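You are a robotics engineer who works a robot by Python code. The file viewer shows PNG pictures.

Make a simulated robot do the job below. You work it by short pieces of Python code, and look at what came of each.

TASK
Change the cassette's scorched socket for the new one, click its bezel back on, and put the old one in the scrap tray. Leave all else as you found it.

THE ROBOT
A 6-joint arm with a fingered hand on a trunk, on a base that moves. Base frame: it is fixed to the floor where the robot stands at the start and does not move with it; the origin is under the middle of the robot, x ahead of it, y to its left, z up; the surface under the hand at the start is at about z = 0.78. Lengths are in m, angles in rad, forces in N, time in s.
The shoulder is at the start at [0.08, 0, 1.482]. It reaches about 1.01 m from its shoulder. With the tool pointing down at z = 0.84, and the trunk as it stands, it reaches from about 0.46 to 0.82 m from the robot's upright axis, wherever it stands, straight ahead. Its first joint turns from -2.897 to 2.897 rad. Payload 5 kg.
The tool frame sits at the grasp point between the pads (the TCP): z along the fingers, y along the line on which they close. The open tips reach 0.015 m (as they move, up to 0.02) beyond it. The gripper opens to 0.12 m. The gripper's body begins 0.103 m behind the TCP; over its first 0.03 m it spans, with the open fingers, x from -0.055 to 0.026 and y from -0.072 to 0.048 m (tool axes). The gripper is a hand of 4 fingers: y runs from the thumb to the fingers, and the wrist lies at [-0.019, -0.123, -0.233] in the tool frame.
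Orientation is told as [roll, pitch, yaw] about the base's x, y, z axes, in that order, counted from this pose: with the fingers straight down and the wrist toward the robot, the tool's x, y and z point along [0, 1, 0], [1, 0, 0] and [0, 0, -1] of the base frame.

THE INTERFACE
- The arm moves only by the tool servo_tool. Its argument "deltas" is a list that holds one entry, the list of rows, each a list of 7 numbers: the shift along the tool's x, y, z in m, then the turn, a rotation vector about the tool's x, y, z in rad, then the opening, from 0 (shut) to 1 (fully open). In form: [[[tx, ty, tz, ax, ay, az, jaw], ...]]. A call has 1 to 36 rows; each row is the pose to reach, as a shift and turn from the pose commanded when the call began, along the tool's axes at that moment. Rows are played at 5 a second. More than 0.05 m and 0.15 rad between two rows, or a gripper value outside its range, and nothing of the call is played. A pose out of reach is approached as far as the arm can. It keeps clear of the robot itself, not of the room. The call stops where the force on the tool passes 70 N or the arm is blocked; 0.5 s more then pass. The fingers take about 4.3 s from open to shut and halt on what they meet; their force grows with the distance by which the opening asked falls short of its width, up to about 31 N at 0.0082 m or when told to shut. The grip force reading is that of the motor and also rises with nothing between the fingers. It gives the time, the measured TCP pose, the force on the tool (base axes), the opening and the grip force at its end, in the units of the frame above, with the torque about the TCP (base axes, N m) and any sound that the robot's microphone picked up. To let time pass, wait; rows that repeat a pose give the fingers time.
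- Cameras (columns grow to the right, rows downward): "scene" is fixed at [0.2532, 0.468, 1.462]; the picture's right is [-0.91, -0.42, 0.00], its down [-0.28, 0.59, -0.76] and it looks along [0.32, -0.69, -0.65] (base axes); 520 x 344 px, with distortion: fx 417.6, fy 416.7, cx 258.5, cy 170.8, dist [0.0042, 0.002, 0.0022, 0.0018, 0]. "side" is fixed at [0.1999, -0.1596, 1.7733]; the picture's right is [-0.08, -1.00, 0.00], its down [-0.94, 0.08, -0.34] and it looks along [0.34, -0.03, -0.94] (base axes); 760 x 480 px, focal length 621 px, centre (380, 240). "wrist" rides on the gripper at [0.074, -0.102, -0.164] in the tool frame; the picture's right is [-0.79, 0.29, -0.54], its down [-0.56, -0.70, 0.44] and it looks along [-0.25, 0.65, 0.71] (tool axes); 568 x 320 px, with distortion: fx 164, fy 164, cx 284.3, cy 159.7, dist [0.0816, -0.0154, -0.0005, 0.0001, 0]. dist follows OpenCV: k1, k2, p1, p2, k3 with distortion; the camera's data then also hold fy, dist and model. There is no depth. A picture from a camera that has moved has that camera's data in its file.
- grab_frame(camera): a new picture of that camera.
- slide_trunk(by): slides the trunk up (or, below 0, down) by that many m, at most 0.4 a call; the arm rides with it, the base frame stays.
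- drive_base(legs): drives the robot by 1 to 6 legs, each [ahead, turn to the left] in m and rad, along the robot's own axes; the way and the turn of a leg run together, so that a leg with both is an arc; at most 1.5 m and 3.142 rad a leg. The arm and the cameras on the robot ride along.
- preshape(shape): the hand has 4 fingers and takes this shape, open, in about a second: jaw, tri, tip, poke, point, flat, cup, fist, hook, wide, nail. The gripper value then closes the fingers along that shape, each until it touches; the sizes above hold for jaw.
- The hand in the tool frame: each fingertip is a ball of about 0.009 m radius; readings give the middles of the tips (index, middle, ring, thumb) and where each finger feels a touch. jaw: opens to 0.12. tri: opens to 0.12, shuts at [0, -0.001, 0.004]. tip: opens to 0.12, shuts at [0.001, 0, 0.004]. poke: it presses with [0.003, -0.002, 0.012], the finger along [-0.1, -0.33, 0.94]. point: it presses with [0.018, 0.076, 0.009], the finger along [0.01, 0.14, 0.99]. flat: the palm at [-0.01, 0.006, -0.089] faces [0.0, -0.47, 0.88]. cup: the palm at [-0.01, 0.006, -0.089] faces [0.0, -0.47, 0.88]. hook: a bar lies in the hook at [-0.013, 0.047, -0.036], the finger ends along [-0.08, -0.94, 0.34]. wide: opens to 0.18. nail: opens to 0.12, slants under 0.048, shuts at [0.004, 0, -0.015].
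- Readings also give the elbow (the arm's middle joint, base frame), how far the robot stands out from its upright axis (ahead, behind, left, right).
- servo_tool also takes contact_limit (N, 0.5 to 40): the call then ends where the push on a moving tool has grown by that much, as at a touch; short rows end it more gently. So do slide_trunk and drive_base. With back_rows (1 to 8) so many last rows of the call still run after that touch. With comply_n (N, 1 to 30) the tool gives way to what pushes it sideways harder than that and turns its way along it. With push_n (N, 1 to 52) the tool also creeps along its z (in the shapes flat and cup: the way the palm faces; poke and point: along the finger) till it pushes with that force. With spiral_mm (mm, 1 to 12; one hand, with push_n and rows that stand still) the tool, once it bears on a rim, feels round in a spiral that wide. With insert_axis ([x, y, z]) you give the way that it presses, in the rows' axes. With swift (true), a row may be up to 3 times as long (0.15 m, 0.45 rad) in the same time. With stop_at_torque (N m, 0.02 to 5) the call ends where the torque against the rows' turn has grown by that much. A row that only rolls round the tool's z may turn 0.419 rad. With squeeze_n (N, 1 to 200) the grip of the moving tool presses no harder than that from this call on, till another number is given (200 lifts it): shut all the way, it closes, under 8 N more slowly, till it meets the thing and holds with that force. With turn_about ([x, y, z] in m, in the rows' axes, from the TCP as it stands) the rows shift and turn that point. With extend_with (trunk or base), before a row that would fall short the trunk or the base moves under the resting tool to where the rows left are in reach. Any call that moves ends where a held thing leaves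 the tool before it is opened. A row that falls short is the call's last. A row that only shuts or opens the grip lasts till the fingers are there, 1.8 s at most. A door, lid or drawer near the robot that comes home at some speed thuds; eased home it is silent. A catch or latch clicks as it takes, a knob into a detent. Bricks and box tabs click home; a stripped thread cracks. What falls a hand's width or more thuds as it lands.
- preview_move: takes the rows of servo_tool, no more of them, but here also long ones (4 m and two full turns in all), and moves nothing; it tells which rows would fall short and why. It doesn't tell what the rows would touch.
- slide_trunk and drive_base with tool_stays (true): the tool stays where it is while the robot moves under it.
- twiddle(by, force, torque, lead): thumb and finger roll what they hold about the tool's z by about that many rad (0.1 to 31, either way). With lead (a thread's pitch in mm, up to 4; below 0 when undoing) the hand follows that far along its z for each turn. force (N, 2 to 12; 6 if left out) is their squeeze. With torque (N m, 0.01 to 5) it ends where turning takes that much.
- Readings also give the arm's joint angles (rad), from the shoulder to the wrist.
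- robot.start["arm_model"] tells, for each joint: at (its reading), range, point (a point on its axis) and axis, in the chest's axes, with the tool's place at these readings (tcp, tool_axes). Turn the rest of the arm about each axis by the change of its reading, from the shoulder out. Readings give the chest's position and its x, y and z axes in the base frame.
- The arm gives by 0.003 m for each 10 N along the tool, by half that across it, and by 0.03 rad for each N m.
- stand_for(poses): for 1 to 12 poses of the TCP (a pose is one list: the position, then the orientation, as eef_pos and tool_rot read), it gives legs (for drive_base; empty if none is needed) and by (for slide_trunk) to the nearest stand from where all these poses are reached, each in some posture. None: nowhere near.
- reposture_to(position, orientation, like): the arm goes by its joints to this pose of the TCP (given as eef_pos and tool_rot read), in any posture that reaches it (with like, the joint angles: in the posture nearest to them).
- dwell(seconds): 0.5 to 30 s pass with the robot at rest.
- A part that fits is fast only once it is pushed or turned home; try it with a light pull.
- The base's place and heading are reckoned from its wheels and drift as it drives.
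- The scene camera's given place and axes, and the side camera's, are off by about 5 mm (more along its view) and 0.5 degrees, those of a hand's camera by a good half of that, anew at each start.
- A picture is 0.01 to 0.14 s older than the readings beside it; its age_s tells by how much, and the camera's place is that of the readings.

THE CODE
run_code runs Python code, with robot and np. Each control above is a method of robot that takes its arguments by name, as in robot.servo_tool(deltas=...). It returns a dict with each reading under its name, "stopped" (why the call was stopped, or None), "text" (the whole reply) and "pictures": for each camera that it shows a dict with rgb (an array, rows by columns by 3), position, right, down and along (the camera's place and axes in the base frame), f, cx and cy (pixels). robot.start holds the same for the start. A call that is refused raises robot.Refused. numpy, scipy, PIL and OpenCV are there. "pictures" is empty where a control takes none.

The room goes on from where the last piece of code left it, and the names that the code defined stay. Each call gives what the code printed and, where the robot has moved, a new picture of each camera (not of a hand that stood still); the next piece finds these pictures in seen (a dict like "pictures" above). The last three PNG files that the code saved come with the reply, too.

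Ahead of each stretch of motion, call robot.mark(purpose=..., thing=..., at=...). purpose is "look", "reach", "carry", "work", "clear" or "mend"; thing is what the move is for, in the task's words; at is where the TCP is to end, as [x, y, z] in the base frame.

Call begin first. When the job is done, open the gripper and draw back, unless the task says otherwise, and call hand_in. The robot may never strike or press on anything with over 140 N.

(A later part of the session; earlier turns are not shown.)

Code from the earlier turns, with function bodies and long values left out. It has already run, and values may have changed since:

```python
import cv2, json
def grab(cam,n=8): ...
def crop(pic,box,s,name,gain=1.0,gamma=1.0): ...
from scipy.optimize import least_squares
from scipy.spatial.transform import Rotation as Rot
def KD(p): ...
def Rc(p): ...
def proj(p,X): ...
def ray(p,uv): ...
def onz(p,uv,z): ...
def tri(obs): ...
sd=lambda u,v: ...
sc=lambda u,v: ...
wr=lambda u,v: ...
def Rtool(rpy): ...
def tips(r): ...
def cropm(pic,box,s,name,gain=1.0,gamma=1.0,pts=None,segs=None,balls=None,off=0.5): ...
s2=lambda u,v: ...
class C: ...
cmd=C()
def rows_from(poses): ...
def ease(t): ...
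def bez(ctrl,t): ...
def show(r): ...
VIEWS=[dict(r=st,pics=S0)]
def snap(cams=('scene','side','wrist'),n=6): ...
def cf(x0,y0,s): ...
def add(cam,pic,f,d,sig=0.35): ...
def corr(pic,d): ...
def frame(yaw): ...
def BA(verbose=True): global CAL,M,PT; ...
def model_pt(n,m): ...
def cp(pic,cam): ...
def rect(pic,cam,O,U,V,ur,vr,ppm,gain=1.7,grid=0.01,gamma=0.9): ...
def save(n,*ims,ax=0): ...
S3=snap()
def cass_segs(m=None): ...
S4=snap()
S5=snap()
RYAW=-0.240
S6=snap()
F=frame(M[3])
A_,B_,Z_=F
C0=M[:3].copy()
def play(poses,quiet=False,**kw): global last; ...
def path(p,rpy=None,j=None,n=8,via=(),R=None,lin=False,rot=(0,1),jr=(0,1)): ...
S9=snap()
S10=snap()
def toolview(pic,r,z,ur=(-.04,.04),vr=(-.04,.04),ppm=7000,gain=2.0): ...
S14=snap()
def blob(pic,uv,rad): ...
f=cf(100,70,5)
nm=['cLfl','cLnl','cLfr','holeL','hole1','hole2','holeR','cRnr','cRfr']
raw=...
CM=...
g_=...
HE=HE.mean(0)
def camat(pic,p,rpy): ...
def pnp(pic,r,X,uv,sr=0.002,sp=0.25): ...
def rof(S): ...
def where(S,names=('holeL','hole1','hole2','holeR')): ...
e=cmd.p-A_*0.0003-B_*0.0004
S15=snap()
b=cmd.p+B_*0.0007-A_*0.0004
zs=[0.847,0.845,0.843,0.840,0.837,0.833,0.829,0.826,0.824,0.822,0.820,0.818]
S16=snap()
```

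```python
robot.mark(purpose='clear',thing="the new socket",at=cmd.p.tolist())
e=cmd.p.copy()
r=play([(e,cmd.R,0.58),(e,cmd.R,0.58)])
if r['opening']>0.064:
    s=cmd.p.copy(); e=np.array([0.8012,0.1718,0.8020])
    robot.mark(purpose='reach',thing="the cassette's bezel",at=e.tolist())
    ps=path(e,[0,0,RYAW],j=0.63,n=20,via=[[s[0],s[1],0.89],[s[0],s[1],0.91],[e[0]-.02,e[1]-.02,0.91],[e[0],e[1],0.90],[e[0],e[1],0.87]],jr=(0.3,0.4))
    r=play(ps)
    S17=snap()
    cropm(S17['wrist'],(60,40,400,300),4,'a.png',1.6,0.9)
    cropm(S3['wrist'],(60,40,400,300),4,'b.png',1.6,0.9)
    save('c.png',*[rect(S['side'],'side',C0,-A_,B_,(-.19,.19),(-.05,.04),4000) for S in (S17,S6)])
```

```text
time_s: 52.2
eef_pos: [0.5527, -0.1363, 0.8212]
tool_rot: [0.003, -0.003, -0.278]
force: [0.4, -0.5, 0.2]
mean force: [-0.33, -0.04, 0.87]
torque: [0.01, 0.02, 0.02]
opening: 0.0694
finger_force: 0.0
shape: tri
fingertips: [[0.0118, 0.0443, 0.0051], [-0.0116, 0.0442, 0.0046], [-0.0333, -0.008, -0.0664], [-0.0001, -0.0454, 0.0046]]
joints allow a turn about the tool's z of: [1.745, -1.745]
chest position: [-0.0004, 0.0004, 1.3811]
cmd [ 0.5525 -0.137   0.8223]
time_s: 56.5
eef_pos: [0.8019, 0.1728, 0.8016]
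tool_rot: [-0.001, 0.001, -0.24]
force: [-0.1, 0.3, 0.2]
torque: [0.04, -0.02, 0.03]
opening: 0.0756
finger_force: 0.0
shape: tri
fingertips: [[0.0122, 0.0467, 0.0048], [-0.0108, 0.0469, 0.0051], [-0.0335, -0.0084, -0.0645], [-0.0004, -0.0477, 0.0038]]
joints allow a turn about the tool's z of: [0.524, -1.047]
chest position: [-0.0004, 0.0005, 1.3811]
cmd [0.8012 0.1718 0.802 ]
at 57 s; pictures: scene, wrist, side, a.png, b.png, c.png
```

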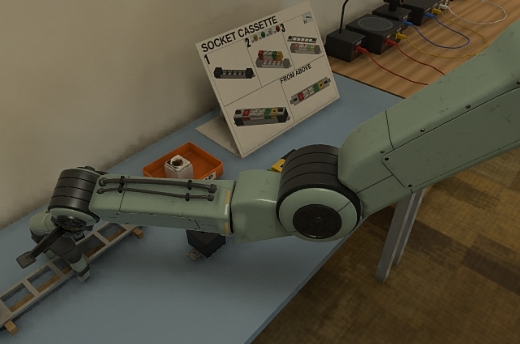

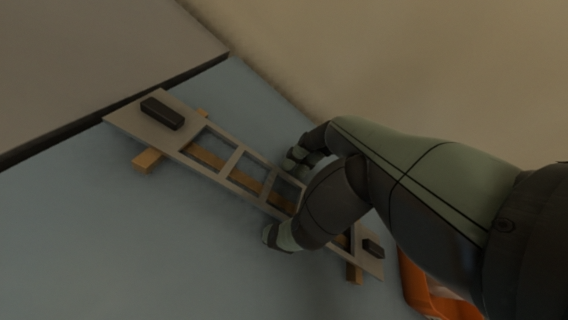

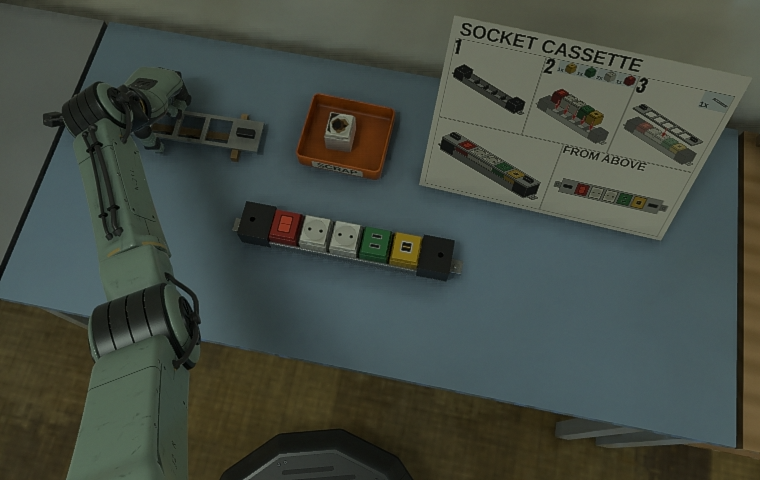

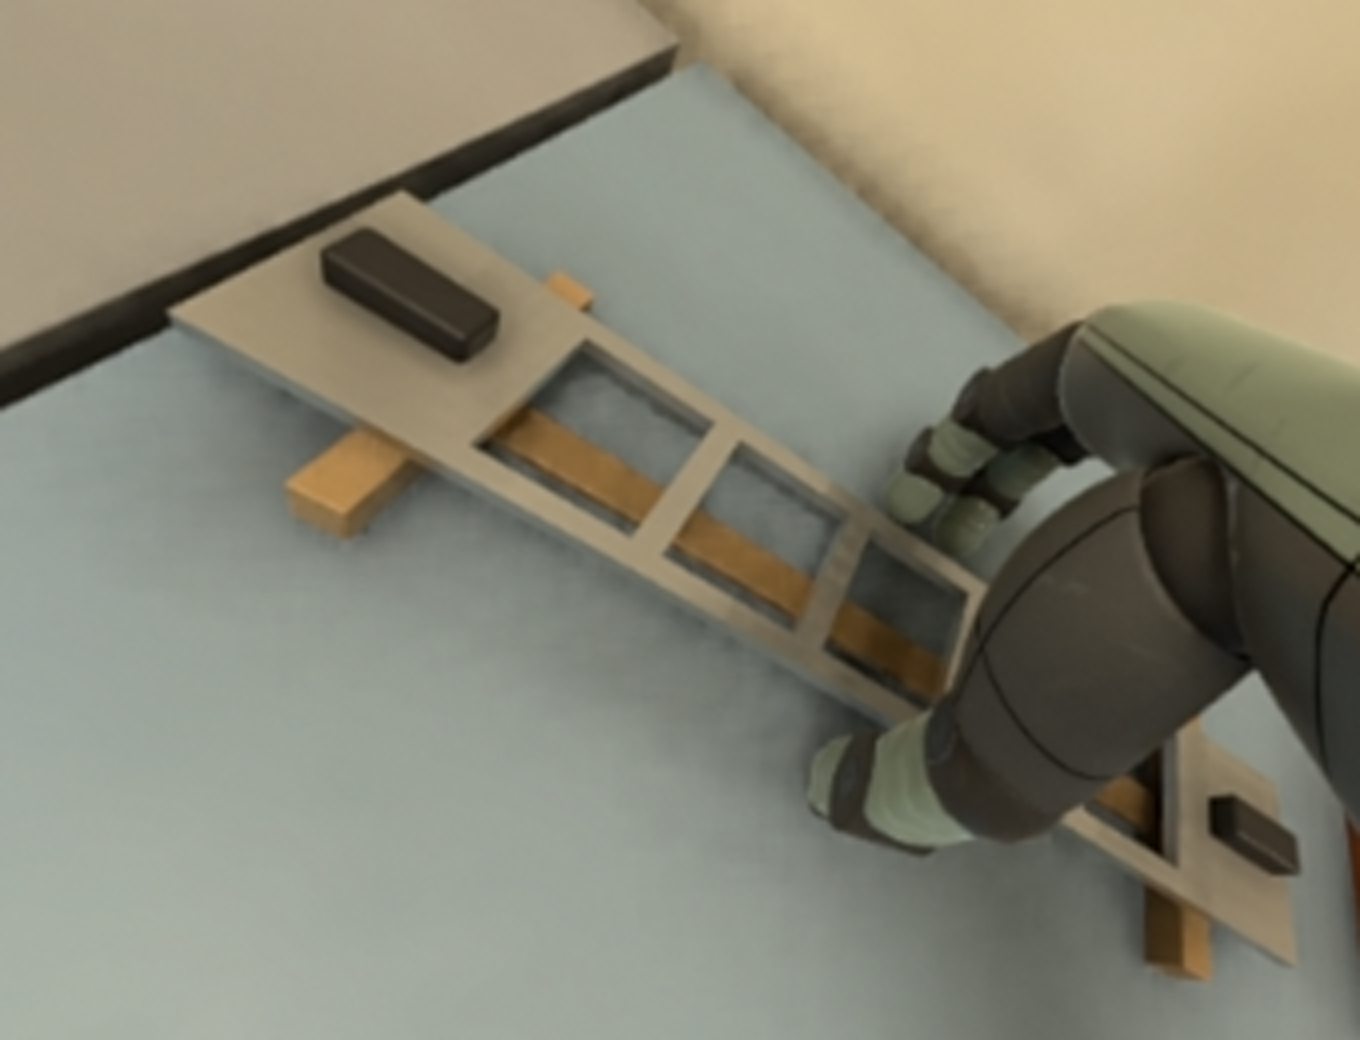

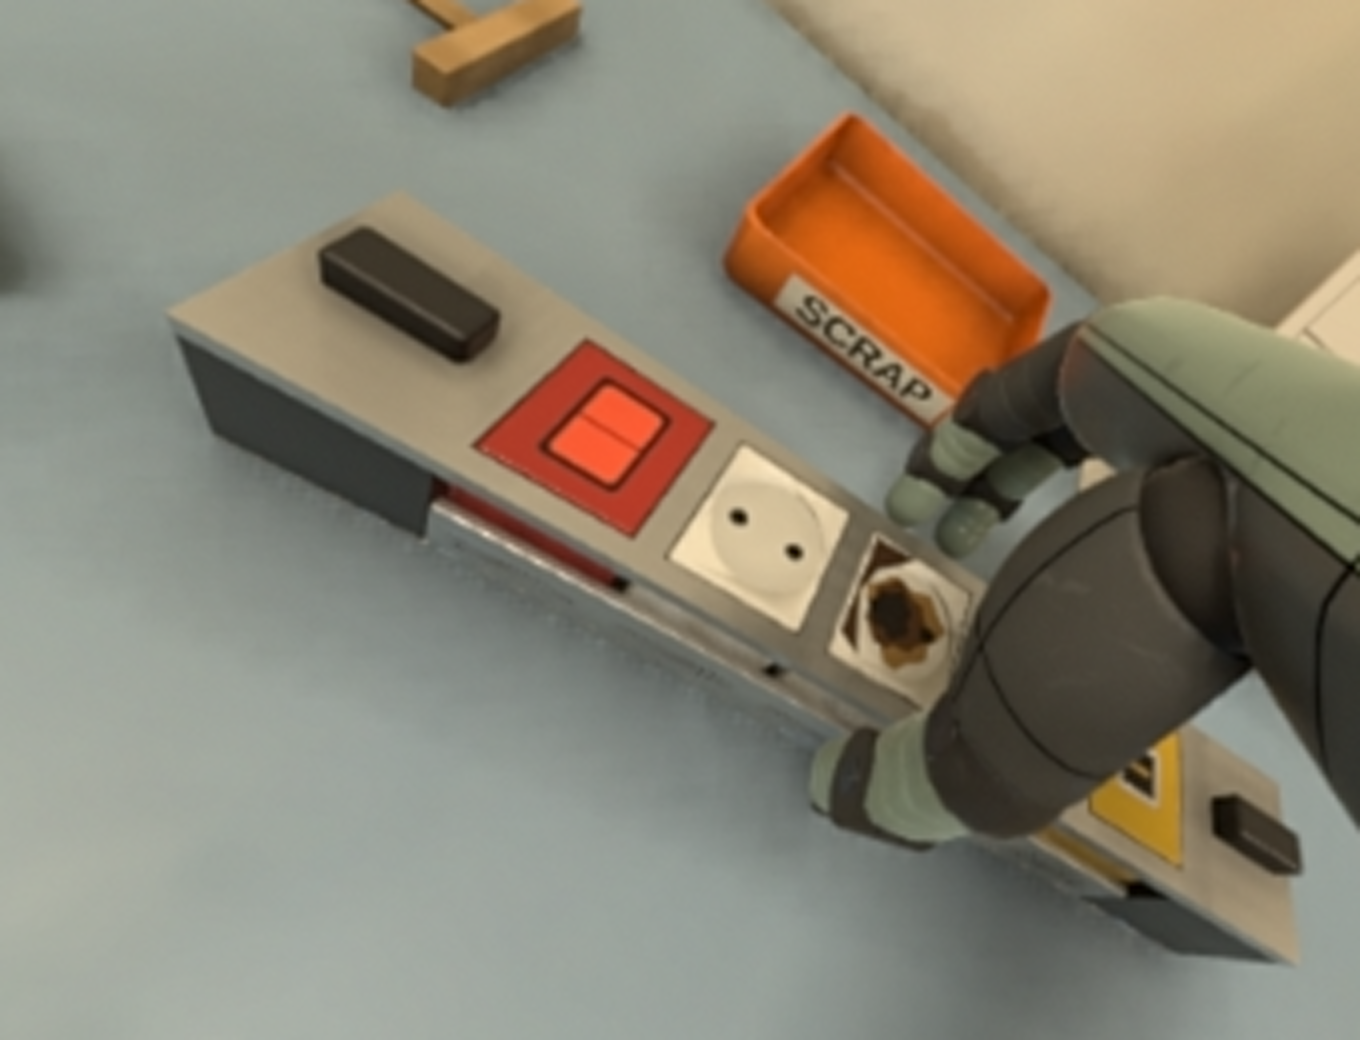

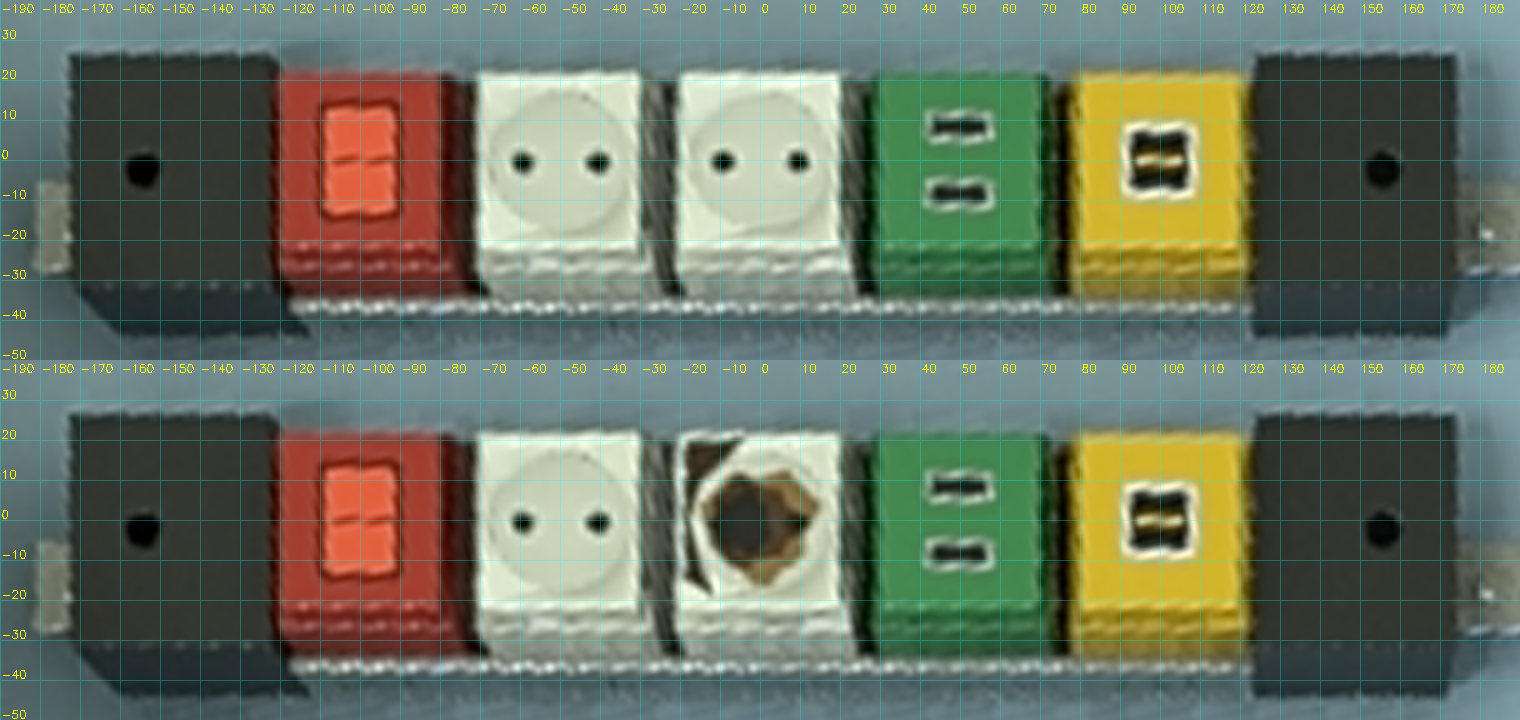

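```python
g=cmd.p+Z_*0.0003
r=play([(g,cmd.R,0.50),(g,cmd.R,0.30),(g,cmd.R,0.30)],squeeze_n=28)
if r['finger_force']>15 and 0.045<r['opening']<0.056:
    s=cmd.p.copy(); e=np.array([0.5520,-0.1364,0.851])
    robot.mark(purpose='carry',thing="the cassette's bezel",at=[e[0],e[1],0.832])
    ps=path(e,[0,0,M[3]],n=22,via=[[s[0],s[1],0.89],[s[0],s[1],0.91],[e[0]+.02,e[1]+.03,0.91],[e[0],e[1],0.895]])
    r=play(ps)
S18=snap()
cropm(S18['wrist'],(60,40,400,300),4,'a.png',1.6,0.9)
cropm(S18['scene'],(170,120,330,270),8,'c.png',1.6,0.9)
```

```text
time_s: 58.2
eef_pos: [0.8019, 0.1726, 0.8013]
tool_rot: [-0.001, 0.001, -0.24]
force: [-0.4, 0.4, 0.4]
mean force: [-0.2, -0.03, -0.09]
torque: [0.03, 0.06, -0.05]
opening: 0.0512
finger_force: 27.7
shape: tri
fingertips: [[0.0115, 0.0361, 0.005], [-0.0105, 0.036, 0.0033], [-0.0326, -0.0076, -0.0737], [0.0003, -0.0361, 0.0026]]
touch: [[0.0105, 0.0296, 0.0046], [-0.011, 0.0297, 0.0039], -, [0.0003, -0.0286, 0.0037]]
joints allow a turn about the tool's z of: [0.524, -1.047]
chest position: [-0.0002, 0.0004, 1.3811]
cmd [0.8012 0.1718 0.8023]
time_s: 63.0
eef_pos: [0.5521, -0.1356, 0.85]
tool_rot: [-0.001, -0.002, -0.274]
force: [1.0, 1.0, -1.9]
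torque: [-0.04, -0.01, 0.0]
opening: 0.0502
finger_force: 28.1
shape: tri
fingertips: [[0.0115, 0.0361, 0.005], [-0.0105, 0.036, 0.0033], [-0.0328, -0.0051, -0.0775], [0.0003, -0.0361, 0.0026]]
touch: [[0.0109, 0.0308, 0.0049], [-0.0109, 0.0294, 0.0045], -, [-0.0001, -0.0289, 0.0026]]
joints allow a turn about the tool's z of: [1.571, -1.571]
chest position: [-0.0004, 0.0003, 1.3811]
cmd [ 0.552  -0.1364  0.851 ]
at 63 s; pictures: scene, wrist, side, a.png, c.png
```

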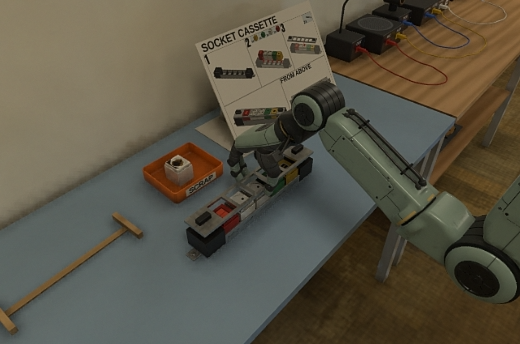

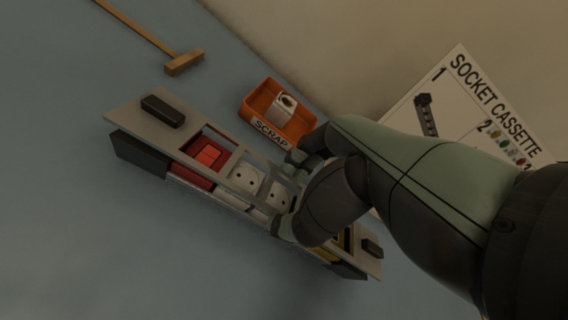

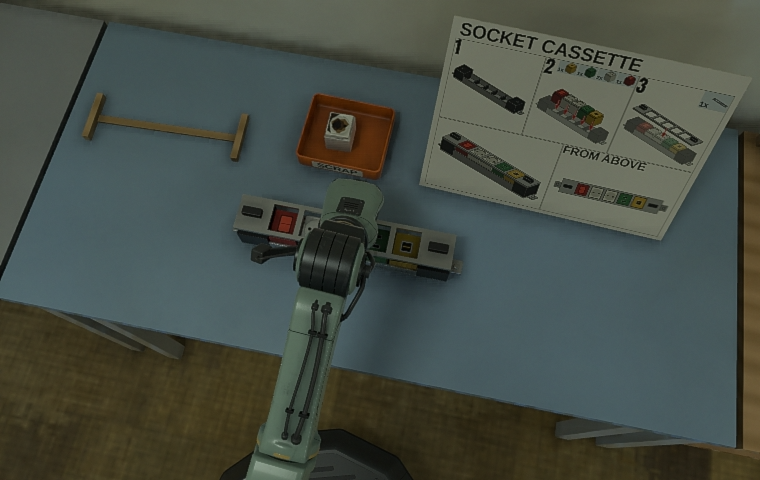

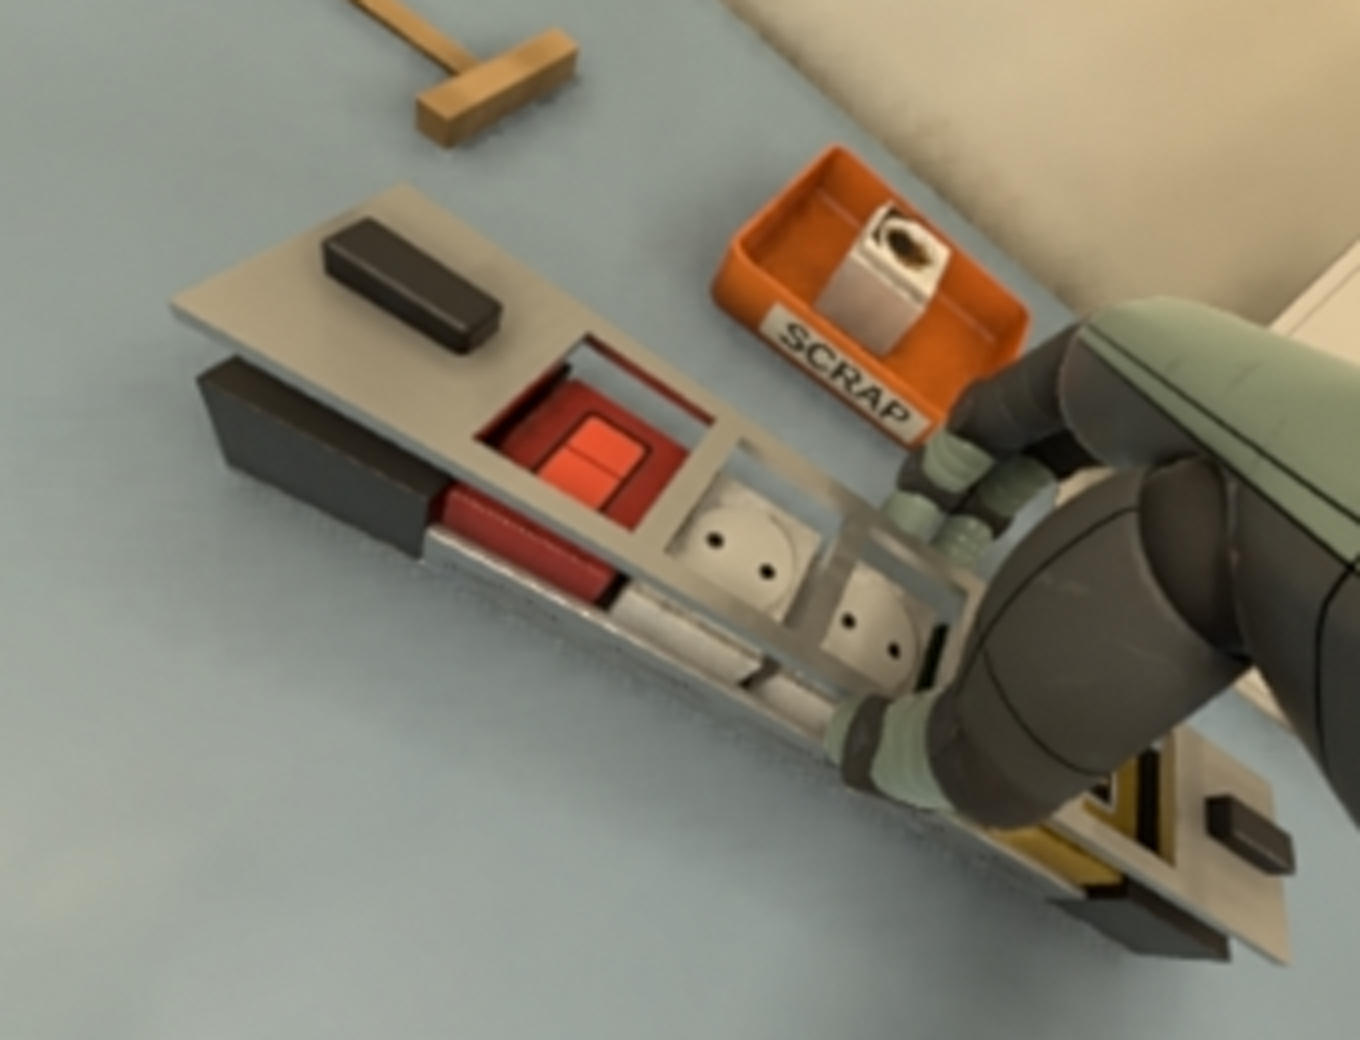

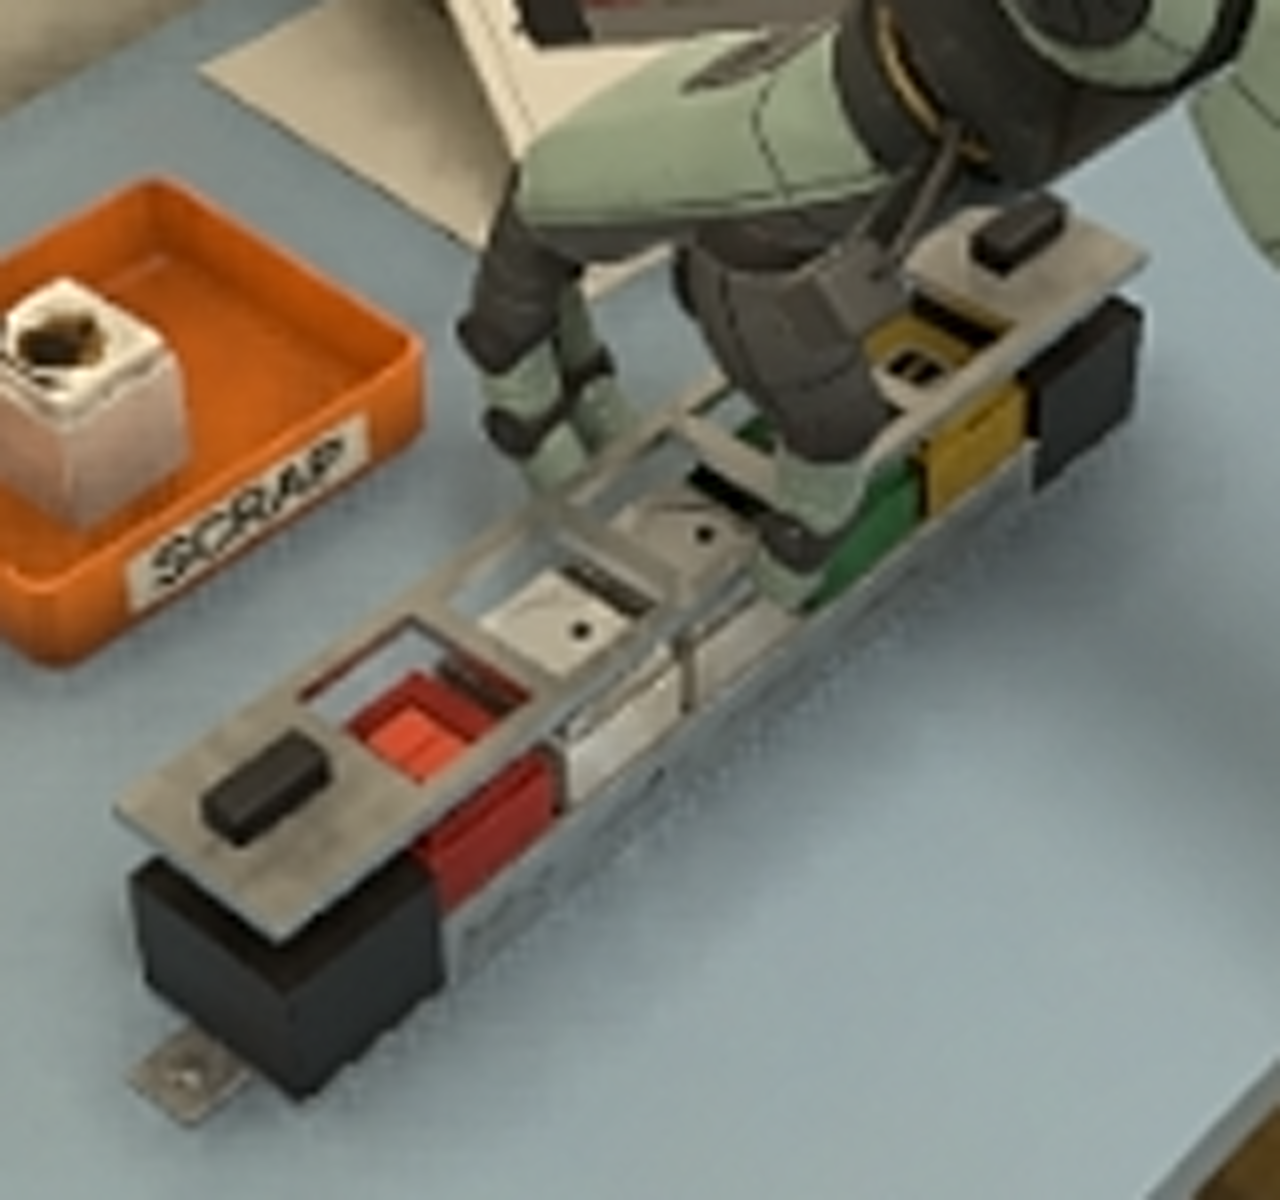

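```python
from scipy import ndimage as ndi
def darkc(pic,uv,rad,dbg=None):
    a=pic['rgbf'].mean(2); x0,y0=int(uv[0]-rad),int(uv[1]-rad); s=8
    w=cv2.resize(a[y0:y0+2*rad,x0:x0+2*rad],None,fx=s,fy=s,interpolation=cv2.INTER_CUBIC)
    c=(int((uv[1]-y0)*s),int((uv[0]-x0)*s)); lo=np.median(w[c[0]-12:c[0]+12,c[1]-12:c[1]+12]); hi=np.percentile(w,65)
    for it in range(2):
        lab,n=ndi.label(ndi.binary_opening(ndi.binary_closing(w<(lo+hi)/2,iterations=3),iterations=6)); m=ndi.binary_fill_holes(lab==lab[c])
        ring=ndi.binary_dilation(m,iterations=20)&~ndi.binary_dilation(m,iterations=12); hi=np.median(w[ring])
    yy,xx=np.nonzero(m)
    if dbg is not None:
        im=np.clip(w*2,0,255).astype(np.uint8); im=np.dstack([im]*3); im[m&~ndi.binary_erosion(m,iterations=2)]=(255,0,0); dbg.append(cv2.resize(im,(200,200)))
    return np.array([x0+(xx.mean()+.5)/s,y0+(yy.mean()+.5)/s])
f=cf(60,40,4)
CM['cLb']=[.1746,-.0288,-.0486]; CM['cLb2']=[.1235,-.0288,-.0486]; CM['rail']=[-.1235,-.029,-.027]
def wpose(S,extra):
    r=rof(S); pic=S['wrist']; names=['hole1','hole2']; X=C0+np.array([CM[n] for n in names])@F
    uv=[blob(pic,p,4) for p in proj(camat(pic,np.array(r['eef_pos'])+Z_*0.001,r['tool_rot']),X)]
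    names+=list(extra); uv+=[f(*v) for v in extra.values()]
    X=C0+np.array([CM[n] for n in names])@F
    x,e=pnp(pic,r,X,np.array(uv),sr=0.001); print((F@(x[:3]-C0)*1000).round(1),x[3:],round(e,2),'read',(F@(np.array(r['eef_pos'])-C0)*1000).round(1)); return camat(pic,x[:3],x[3:])
def ends(S,dz,qw,dbg):
    out={}
    for nme,a in (('L',.1495),('R',-.1495)):
        X=C0+A_*a+Z_*(0.004+dz); obs=[]
        for c,q,rad in (('side',cp(S['side'],'side'),15),('scene',cp(S['scene'],'scene'),11),('wrist',qw,30 if nme=='L' else 16)):
            if q is not None: obs.append((q,darkc(S[c],proj(q,X)[0],rad,dbg)))
        out[nme]=obs
    return out
dbg=[]
E4=ends(S4,0,wpose(S4,dict(cLb=(214,435))),dbg)
E5=ends(S5,0.0136,wpose(S5,dict(cLb=(216,458),cLnl=(184,372),cRnr=(1241,956))),dbg)
E18=ends(S18,0.018,wpose(S18,dict(cLb=(227,463),cLnl=(196,380),cRnr=(1231,961))),dbg)
save('a.png',*[np.concatenate(dbg[i*6:i*6+6],1) for i in range(3)])
def offs(E,E0=E4):
    for k,a in (('L',.1495),('R',-.1495)):
        X0=C0+A_*a+Z_*0.004
        for sel in ([0,1,2],[0,1]):
            if max(sel)>=len(E[k]): continue
            fn=lambda d:np.concatenate([(proj(E[k][i][0],X0+d@F)[0]-E[k][i][1])-(proj(E0[k][i][0],X0)[0]-E0[k][i][1]) for i in sel])
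            s=least_squares(fn,np.zeros(3),x_scale=.001); print(k,sel,(s.x*1000).round(1),s.fun.round(2))
print('S5');offs(E5);print('S18');offs(E18)
```

```text
[ 1.4 -0.3  1.1] [-0.0041  0.0021 -0.2818] 0.07 read [ 1.1 -0.7 -0.2]
[ 0.9  0.2 14. ] [-0.0044 -0.0002 -0.2817] 0.46 read [ 0.7 -1.1 13.4]
[ 1.2 -0.1 18.3] [-0.0003 -0.002  -0.2739] 0.3 read [ 1.5 -0.5 17.8]
S5
L [0, 1, 2] [-0.7  0.3 12.2] [ 0.04  0.07  0.02  0.07  0.03 -0.07]
L [0, 1] [-0.7  0.3 12.4] [ 0.  0. -0. -0.]
R [0, 1, 2] [-0.8  1.2 13. ] [ 0.01 -0.01  0.05  0.27  0.13 -0.09]
R [0, 1] [-0.7  1.1 13.8] [-0.01 -0.08  0.11  0.05]
S18
L [0, 1, 2] [ 0.1  0.6 19.9] [ 0.05  0.03 -0.02  0.   -0.01 -0.02]
L [0, 1] [ 0.2  0.5 20. ] [ 0.    0.02 -0.02 -0.01]
R [0, 1, 2] [ 0.1  1.3 15.1] [ 0.03 -0.03 -0.06  0.46  0.22 -0.07]
R [0, 1] [ 0.2  0.8 16.6] [-0.01 -0.08  0.11  0.06]
at 63 s; pictures: a.png
```

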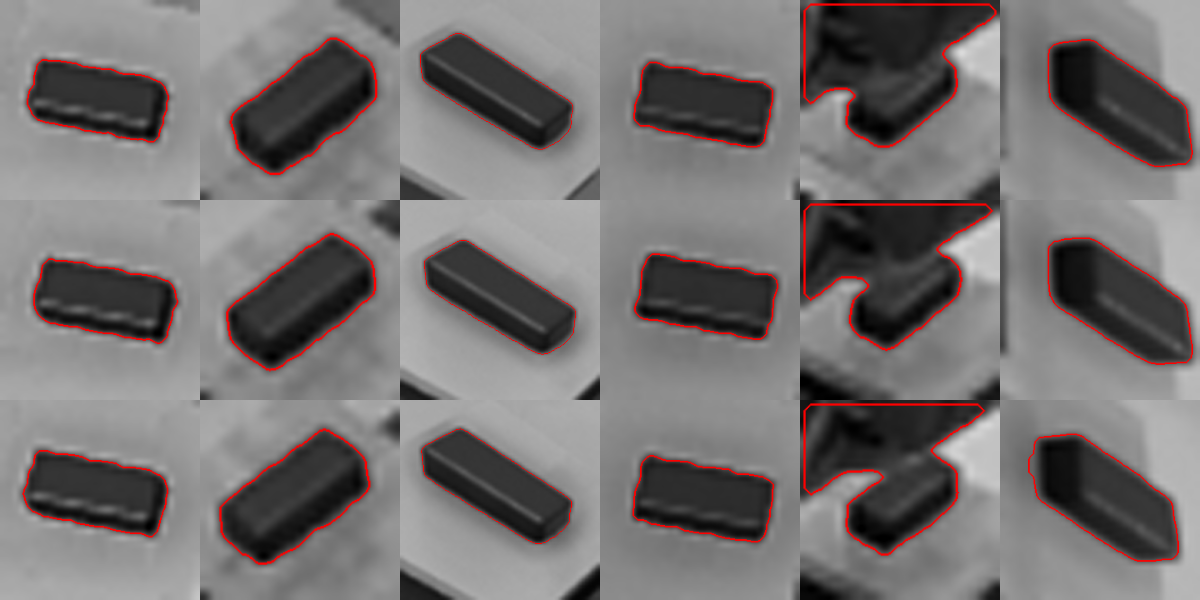

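```python
R1=Rot.from_rotvec(-0.0135*B_).as_matrix()@cmd.R
e=cmd.p-B_*0.0007-Z_*0.007
r=play(path(e,R=R1,n=4),contact_limit=5)
S19=snap()
dbg=[]
E19=ends(S19,r['eef_pos'][2]-0.832,wpose(S19,{}),dbg)
def offs2(E,E0=E4):
    for k,a,sel in (('L',.1495,[0,1]),('L',.1495,[0,1,2]),('R',-.1495,[0,2])):
        X0=C0+A_*a+Z_*0.004
        fn=lambda d:np.concatenate([(proj(E[k][i][0],X0+d@F)[0]-E[k][i][1])-(proj(E0[k][i][0],X0)[0]-E0[k][i][1]) for i in sel])
        s=least_squares(fn,np.zeros(3),x_scale=.001); print(k,sel,(s.x*1000).round(1),s.fun.round(2))
offs2(E19); save('a.png',np.concatenate(dbg,1))
cropm(S19['wrist'],(60,40,400,300),4,'b.png',1.6,0.9)
```

```text
time_s: 64.2
eef_pos: [0.5534, -0.1357, 0.8422]
tool_rot: [-0.012, -0.003, -0.275]
force: [-0.5, -0.2, -1.5]
torque: [0.0, 0.02, 0.02]
opening: 0.0499
finger_force: 27.9
shape: tri
fingertips: [[0.0115, 0.0361, 0.005], [-0.0105, 0.036, 0.0033], [-0.0328, -0.0051, -0.0775], [0.0003, -0.0361, 0.0026]]
touch: [[0.0109, 0.0295, 0.0045], [-0.0109, 0.0307, 0.004], -, [0.0003, -0.0293, 0.0029]]
joints allow a turn about the tool's z of: [1.571, -1.745]
chest position: [-0.0003, 0.0003, 1.3811]
cmd [ 0.5513 -0.1362  0.844 ]
[ 1.2  1.3 10.8] [-0.012 -0.003 -0.275] 0.08 read [ 1.7  0.8 10. ]
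L [0, 1] [ 0.9  1.2 11.6] [ 0.    0.   -0.01 -0.  ]
L [0, 1, 2] [ 0.4  2.  10.8] [ 0.53 -0.17 -0.04 -0.06 -0.27 -0.01]
R [0, 2] [0.7 2.1 9.5] [-0.   -0.03 -0.01  0.03]
at 64 s; pictures: scene, wrist, side, a.png, b.png
```

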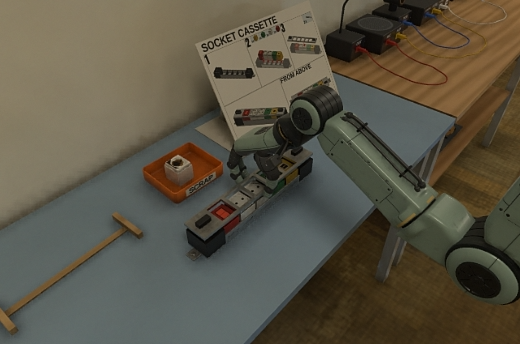

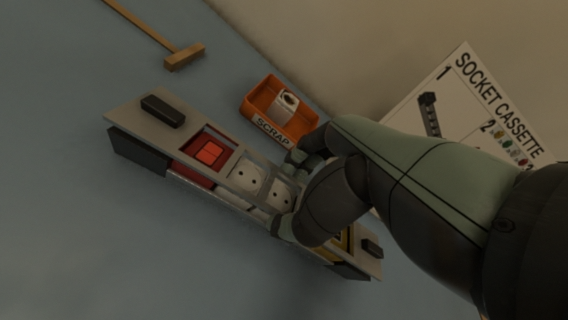

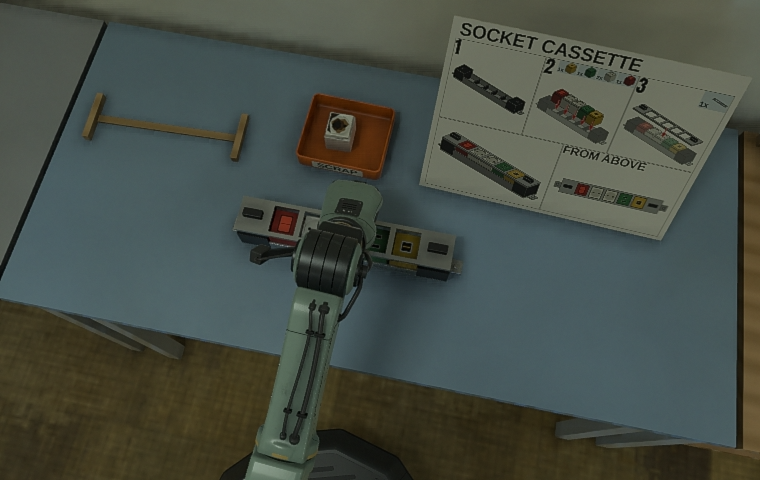

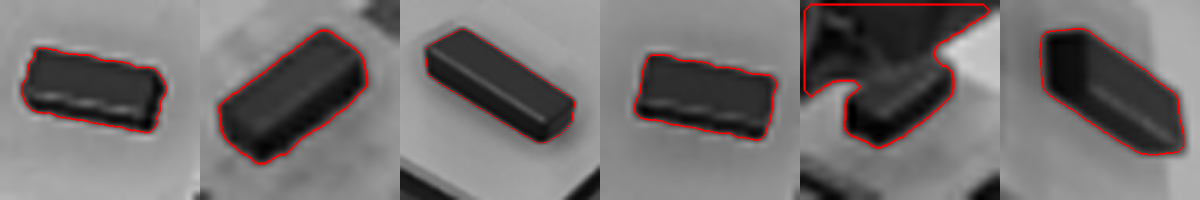

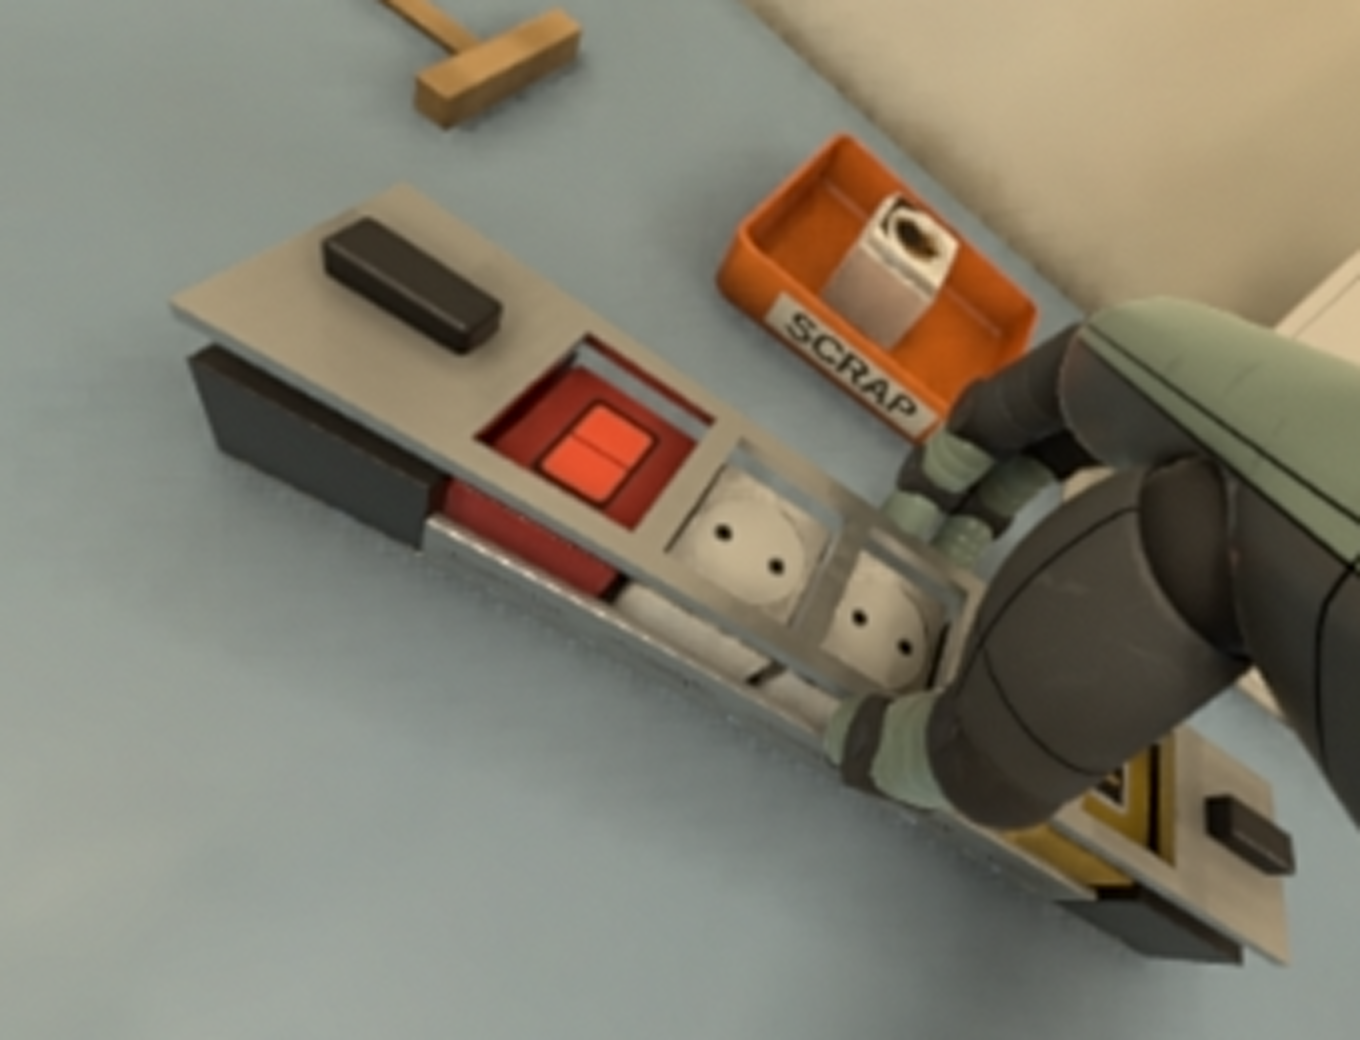

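```python
E19=ends(S19,r['eef_pos'][2]-0.832,wpose(S19,dict(cLb=(217,453),cLnl=(188,360),cRnr=(1244,965))),None); offs2(E19)
```

```text
[ 1.7  0.6 11.8] [-0.0111 -0.0035 -0.2747] 0.34 read [ 1.7  0.8 10. ]
L [0, 1] [ 0.9  1.2 11.6] [ 0.    0.   -0.01 -0.  ]
L [0, 1, 2] [ 0.8  1.3 11.7] [ 0.04 -0.08 -0.03 -0.08 -0.06  0.06]
R [0, 2] [ 0.7  1.8 10. ] [ 0.    0.07  0.02 -0.05]
at 64 s; pictures: none, as the robot has not moved
```

```python
R1=Rot.from_rotvec(-0.004*B_).as_matrix()@cmd.R
b=cmd.p-B_*0.0014-A_*0.0009
ps=[(b-Z_*d/1000,R1,cmd.j) for d in [0.3,1,2,3.5,5,6.5,8,9.5,11,12.5]]
r=play(ps,contact_limit=6)
S20=snap()
dbg=[]
E20=ends(S20,r['eef_pos'][2]-0.832,wpose(S20,{}),dbg); offs2(E20)
cropm(S20['wrist'],(60,40,400,300),4,'b.png',1.6,0.9)
cropm(S20['scene'],(170,120,330,270),8,'c.png',1.6,0.9)
```

```text
time_s: 66.5
eef_pos: [0.5508, -0.1367, 0.8331]
tool_rot: [-0.012, -0.003, -0.275]
force: [0.3, 0.2, 2.3]
torque: [-0.01, 0.02, -0.02]
opening: 0.0502
finger_force: 28.1
shape: tri
fingertips: [[0.0115, 0.0361, 0.005], [-0.0105, 0.036, 0.0033], [-0.0328, -0.0051, -0.0775], [0.0003, -0.0361, 0.0026]]
touch: [[0.0114, 0.0304, 0.0045], [-0.0112, 0.0299, 0.003], -, [0.0001, -0.0294, 0.0033]]
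joints allow a turn about the tool's z of: [1.571, -1.745]
chest position: [-0.0006, 0.0005, 1.3812]
cmd [ 0.5497 -0.1367  0.8315]
[ 0.5 -1.3  1.3] [-0.012 -0.003 -0.275] 0.05 read [ 0.  -1.5  0.9]
L [0, 1] [-0.1 -0.6  1. ] [ 0.  0. -0. -0.]
L [0, 1, 2] [-0.3 -0.3  1. ] [ 0.15 -0.14 -0.05 -0.12 -0.13  0.08]
R [0, 2] [-0.2 -0.3  0.3] [ 0.    0.04  0.01 -0.03]
at 67 s; pictures: scene, wrist, side, b.png, c.png
```

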